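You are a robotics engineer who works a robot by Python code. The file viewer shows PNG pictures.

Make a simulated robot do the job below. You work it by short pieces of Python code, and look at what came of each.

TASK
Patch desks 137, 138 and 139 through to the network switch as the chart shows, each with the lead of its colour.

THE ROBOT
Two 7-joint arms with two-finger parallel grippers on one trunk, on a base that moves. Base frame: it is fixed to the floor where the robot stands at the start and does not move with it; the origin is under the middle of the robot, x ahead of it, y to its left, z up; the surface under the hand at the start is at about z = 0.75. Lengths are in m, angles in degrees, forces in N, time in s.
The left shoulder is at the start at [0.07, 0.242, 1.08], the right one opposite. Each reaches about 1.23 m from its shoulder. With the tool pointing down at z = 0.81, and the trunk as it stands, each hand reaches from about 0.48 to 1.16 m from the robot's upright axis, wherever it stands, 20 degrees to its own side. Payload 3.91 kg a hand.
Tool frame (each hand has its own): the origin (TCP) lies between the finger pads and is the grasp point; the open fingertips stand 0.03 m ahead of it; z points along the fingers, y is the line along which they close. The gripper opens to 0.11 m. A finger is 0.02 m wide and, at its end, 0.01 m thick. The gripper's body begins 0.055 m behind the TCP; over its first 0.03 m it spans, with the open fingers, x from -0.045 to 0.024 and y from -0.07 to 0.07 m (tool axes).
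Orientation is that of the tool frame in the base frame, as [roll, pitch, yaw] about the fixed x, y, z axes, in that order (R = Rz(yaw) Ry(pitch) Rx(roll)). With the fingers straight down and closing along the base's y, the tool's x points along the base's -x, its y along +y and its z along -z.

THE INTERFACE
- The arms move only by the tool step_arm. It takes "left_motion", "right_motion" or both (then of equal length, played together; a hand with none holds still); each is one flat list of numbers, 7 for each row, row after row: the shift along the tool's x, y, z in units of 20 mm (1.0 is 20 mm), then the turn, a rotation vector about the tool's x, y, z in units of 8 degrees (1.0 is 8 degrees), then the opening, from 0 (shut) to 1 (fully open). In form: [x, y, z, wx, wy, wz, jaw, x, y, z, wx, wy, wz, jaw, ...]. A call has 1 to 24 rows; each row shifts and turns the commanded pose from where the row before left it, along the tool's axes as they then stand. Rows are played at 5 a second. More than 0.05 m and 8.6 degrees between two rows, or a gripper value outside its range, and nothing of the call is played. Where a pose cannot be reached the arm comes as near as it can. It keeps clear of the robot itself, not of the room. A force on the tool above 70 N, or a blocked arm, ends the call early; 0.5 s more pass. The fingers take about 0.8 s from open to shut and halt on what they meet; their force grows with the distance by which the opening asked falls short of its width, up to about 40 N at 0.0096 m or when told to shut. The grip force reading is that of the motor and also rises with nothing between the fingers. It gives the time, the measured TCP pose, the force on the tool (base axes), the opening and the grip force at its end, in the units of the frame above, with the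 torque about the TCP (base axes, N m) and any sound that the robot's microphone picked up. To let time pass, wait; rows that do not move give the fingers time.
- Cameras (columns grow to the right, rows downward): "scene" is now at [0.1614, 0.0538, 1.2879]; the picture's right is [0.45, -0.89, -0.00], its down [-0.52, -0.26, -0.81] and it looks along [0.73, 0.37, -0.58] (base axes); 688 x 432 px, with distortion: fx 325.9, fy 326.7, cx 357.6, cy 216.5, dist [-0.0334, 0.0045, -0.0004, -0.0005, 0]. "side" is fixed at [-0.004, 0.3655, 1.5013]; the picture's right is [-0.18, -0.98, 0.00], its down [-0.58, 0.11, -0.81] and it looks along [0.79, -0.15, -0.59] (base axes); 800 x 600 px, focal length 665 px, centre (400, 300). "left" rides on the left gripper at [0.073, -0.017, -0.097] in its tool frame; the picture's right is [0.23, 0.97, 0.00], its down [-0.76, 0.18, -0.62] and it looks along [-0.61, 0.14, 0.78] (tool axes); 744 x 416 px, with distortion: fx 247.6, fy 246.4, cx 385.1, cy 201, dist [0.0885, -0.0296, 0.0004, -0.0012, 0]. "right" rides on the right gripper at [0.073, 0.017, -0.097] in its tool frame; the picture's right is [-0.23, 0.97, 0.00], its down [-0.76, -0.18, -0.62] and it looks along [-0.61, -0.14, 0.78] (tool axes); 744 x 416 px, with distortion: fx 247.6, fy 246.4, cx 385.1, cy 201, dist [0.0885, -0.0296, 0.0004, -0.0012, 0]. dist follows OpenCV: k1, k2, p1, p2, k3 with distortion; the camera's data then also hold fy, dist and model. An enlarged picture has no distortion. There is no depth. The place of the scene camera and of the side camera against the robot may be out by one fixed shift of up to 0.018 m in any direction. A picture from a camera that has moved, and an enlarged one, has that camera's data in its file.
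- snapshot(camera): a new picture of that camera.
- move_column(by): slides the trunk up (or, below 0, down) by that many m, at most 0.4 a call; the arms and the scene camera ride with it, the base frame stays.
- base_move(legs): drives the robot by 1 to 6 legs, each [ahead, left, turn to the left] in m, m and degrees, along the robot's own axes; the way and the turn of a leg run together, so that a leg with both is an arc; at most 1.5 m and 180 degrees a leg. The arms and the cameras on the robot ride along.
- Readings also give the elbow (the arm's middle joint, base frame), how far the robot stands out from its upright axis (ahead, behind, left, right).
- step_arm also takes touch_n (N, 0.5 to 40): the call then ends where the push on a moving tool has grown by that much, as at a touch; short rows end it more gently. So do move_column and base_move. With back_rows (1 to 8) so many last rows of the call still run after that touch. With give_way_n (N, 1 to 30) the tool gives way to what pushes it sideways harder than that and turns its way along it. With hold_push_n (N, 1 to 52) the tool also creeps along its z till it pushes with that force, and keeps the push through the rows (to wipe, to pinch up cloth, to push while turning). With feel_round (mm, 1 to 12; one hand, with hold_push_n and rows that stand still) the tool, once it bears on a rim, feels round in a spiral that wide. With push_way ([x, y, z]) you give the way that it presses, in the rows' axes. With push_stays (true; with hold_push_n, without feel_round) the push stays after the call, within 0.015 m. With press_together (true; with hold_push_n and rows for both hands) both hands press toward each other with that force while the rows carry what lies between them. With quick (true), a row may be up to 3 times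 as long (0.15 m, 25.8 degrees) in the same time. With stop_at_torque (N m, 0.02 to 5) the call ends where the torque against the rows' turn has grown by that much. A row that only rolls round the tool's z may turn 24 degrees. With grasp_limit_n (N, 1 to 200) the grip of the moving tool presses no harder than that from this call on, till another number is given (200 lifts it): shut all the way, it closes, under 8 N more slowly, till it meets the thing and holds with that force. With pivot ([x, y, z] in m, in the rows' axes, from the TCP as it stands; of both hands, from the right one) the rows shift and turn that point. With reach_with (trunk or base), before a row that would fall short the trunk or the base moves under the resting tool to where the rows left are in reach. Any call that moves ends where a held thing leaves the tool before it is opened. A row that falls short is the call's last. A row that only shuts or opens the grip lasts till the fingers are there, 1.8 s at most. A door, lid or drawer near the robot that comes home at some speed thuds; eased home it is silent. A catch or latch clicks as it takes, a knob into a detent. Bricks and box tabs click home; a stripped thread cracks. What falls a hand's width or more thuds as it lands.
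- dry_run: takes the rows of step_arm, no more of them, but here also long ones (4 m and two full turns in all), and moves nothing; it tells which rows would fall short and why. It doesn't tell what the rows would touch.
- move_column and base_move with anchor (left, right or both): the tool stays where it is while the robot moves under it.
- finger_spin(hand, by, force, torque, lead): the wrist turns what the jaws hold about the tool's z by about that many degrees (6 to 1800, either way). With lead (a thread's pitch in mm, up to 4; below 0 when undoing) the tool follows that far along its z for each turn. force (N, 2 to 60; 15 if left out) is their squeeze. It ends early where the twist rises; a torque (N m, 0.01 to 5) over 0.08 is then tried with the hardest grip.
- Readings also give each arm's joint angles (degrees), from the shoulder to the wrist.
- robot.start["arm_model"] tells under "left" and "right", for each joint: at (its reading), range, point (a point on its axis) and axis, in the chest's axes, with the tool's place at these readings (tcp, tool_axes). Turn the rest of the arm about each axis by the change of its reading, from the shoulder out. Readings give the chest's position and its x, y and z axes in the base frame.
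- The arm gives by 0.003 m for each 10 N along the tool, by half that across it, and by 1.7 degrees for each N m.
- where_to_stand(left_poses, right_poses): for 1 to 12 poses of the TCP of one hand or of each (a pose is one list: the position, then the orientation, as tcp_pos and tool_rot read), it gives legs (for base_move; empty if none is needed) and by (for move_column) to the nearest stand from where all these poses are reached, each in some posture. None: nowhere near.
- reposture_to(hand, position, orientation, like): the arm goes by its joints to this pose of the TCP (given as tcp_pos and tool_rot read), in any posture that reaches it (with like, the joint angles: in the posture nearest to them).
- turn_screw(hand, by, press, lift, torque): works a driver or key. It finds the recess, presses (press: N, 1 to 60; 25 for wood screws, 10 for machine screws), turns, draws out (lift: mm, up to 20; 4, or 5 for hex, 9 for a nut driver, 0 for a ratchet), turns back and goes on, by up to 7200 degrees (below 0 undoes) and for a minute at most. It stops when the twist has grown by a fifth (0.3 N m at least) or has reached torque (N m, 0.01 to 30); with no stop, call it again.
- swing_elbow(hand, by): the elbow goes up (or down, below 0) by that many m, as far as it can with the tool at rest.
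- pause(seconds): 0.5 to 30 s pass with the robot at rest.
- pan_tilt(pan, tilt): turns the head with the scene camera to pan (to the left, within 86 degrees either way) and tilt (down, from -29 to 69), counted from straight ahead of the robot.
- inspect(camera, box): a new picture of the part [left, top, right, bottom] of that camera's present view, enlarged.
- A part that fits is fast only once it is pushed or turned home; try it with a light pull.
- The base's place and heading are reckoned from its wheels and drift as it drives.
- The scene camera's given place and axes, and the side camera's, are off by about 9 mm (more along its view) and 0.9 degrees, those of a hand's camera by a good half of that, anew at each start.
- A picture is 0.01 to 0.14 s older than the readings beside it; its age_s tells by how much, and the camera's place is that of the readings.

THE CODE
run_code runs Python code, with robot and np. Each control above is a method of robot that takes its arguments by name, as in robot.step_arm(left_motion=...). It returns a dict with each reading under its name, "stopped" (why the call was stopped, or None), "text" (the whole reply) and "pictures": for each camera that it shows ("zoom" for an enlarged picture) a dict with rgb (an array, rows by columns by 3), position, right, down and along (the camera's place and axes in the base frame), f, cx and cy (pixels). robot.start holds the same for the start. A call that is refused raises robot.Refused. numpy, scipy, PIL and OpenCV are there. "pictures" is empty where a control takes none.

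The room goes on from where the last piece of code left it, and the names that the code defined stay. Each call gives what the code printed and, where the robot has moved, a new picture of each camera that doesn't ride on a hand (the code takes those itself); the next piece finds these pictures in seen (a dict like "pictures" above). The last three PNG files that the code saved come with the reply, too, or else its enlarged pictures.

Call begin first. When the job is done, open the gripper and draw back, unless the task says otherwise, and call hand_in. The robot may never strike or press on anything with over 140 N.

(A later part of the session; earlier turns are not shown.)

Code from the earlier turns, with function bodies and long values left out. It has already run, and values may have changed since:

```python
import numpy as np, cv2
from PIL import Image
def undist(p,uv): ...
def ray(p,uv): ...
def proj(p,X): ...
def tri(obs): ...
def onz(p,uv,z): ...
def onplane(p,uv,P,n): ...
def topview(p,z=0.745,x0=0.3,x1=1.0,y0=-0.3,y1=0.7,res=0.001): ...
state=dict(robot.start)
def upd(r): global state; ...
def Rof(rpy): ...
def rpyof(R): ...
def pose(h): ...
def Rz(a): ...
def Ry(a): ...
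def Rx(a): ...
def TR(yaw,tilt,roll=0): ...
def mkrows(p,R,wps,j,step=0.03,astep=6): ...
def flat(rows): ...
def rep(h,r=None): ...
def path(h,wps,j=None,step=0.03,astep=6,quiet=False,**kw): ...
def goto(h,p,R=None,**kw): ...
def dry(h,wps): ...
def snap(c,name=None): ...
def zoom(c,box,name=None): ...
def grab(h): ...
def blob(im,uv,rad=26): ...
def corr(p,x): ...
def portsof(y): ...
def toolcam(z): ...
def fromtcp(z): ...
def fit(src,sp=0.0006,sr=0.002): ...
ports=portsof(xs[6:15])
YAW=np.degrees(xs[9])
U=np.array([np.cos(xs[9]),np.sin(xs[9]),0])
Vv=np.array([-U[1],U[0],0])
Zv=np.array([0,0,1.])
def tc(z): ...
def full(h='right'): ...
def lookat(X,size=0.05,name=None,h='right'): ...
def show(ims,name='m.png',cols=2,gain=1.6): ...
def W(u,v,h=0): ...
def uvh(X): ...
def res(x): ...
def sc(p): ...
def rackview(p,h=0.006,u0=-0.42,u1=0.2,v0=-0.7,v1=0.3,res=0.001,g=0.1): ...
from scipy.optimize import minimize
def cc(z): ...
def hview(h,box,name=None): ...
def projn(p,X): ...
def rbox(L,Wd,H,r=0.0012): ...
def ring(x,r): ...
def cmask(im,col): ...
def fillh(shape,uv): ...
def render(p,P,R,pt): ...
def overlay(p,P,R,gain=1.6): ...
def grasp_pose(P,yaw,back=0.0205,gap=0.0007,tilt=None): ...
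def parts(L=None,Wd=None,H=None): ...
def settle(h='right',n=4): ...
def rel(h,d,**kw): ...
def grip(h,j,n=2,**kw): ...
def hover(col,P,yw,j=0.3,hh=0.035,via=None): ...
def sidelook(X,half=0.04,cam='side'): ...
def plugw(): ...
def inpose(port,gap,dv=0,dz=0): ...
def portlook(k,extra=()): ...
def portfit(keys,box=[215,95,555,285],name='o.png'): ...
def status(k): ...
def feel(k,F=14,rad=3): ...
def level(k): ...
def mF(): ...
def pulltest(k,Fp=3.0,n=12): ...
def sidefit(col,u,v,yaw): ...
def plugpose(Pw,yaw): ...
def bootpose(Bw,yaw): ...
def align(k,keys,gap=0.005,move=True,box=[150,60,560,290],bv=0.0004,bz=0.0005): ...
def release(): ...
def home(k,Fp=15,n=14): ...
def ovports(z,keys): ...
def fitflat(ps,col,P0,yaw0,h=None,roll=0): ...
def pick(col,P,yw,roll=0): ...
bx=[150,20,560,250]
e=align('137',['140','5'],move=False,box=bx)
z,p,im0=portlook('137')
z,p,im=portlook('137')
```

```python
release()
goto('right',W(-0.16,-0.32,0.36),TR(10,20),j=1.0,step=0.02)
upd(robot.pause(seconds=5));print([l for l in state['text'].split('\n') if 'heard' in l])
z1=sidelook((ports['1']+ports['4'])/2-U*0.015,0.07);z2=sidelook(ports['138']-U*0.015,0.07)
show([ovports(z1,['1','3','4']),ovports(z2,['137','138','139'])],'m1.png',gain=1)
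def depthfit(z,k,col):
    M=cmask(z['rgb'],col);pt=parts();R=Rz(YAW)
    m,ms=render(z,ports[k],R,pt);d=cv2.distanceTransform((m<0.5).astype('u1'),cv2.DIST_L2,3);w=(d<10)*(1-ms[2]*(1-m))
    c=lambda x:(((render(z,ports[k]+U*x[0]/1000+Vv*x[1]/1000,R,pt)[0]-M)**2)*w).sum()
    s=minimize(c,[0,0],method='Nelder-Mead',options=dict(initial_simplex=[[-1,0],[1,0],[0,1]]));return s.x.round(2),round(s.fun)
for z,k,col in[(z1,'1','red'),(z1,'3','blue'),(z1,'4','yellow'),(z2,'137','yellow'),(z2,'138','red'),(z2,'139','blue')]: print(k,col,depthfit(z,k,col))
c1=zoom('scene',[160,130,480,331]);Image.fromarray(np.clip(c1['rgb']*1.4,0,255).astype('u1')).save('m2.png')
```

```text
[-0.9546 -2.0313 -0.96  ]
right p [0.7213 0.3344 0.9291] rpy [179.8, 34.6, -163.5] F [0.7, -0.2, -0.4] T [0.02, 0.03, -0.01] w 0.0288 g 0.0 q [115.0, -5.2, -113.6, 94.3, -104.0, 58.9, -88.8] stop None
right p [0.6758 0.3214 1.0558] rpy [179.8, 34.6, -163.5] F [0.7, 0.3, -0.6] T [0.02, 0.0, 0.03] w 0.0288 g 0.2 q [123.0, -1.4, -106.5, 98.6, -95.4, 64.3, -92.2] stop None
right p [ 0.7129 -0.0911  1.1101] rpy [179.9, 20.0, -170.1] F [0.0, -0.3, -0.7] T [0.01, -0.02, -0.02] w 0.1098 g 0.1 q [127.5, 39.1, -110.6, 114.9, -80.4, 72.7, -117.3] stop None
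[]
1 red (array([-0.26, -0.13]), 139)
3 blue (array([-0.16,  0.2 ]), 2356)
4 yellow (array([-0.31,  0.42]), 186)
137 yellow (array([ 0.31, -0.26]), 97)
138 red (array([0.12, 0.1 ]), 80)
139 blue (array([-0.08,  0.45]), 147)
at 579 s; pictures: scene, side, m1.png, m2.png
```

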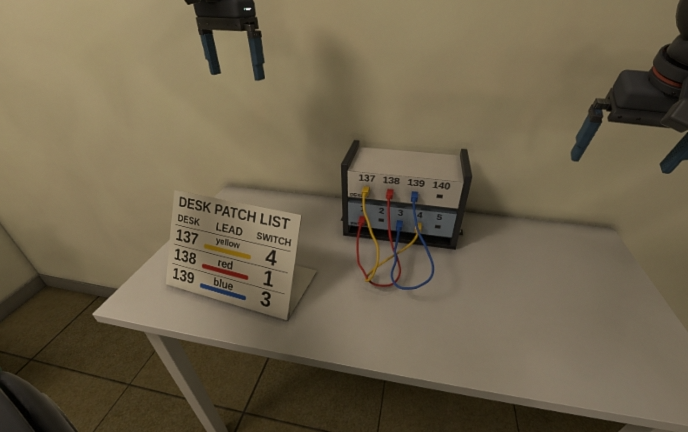

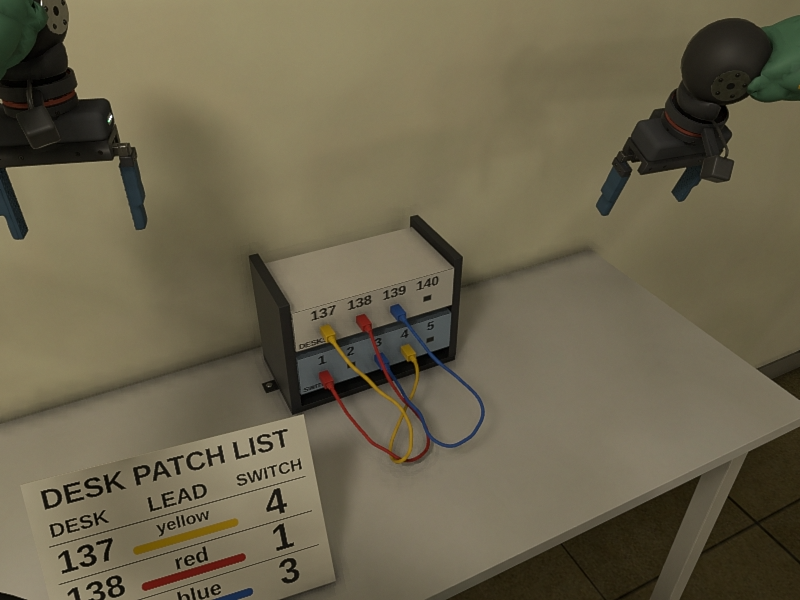

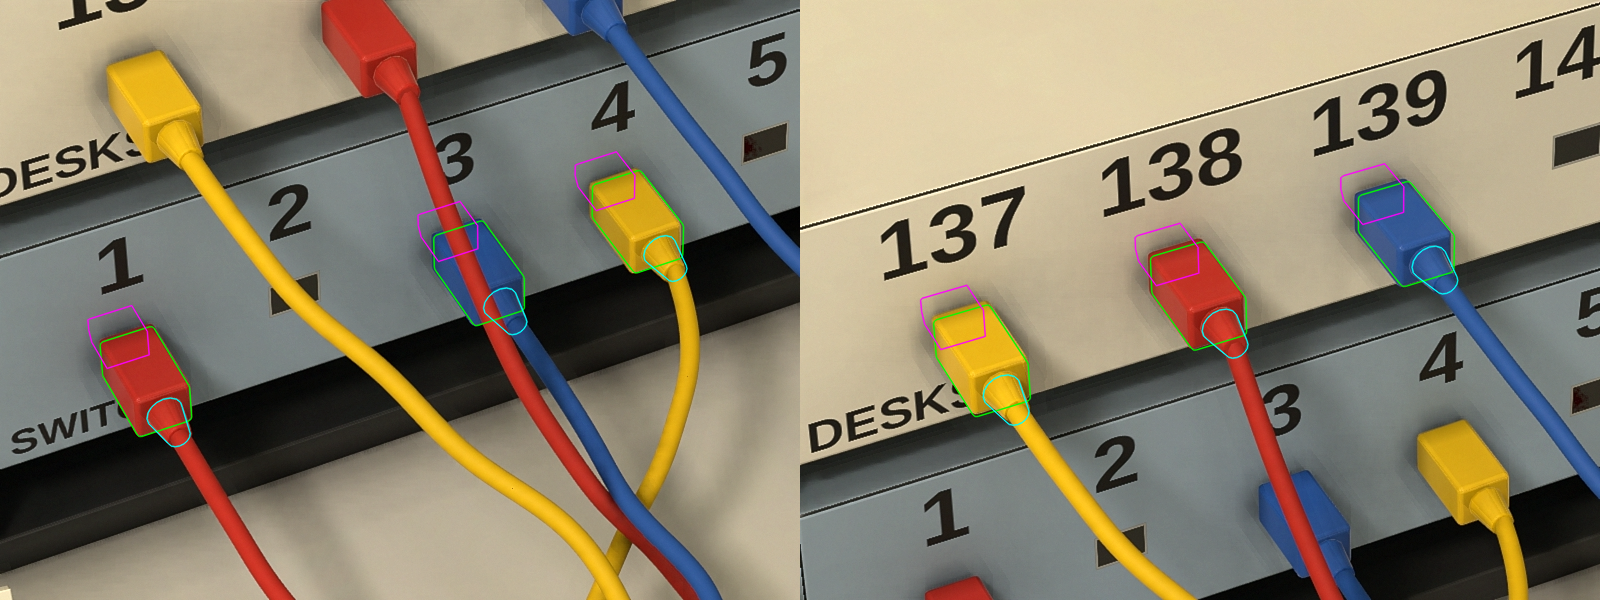

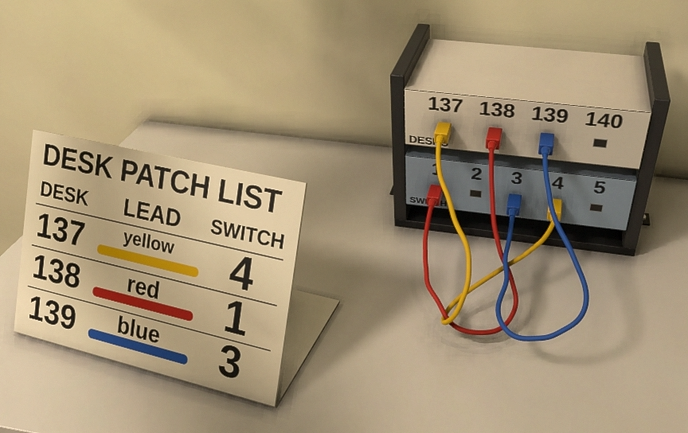

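Request:
hand_in()

```text
Handed in.
```

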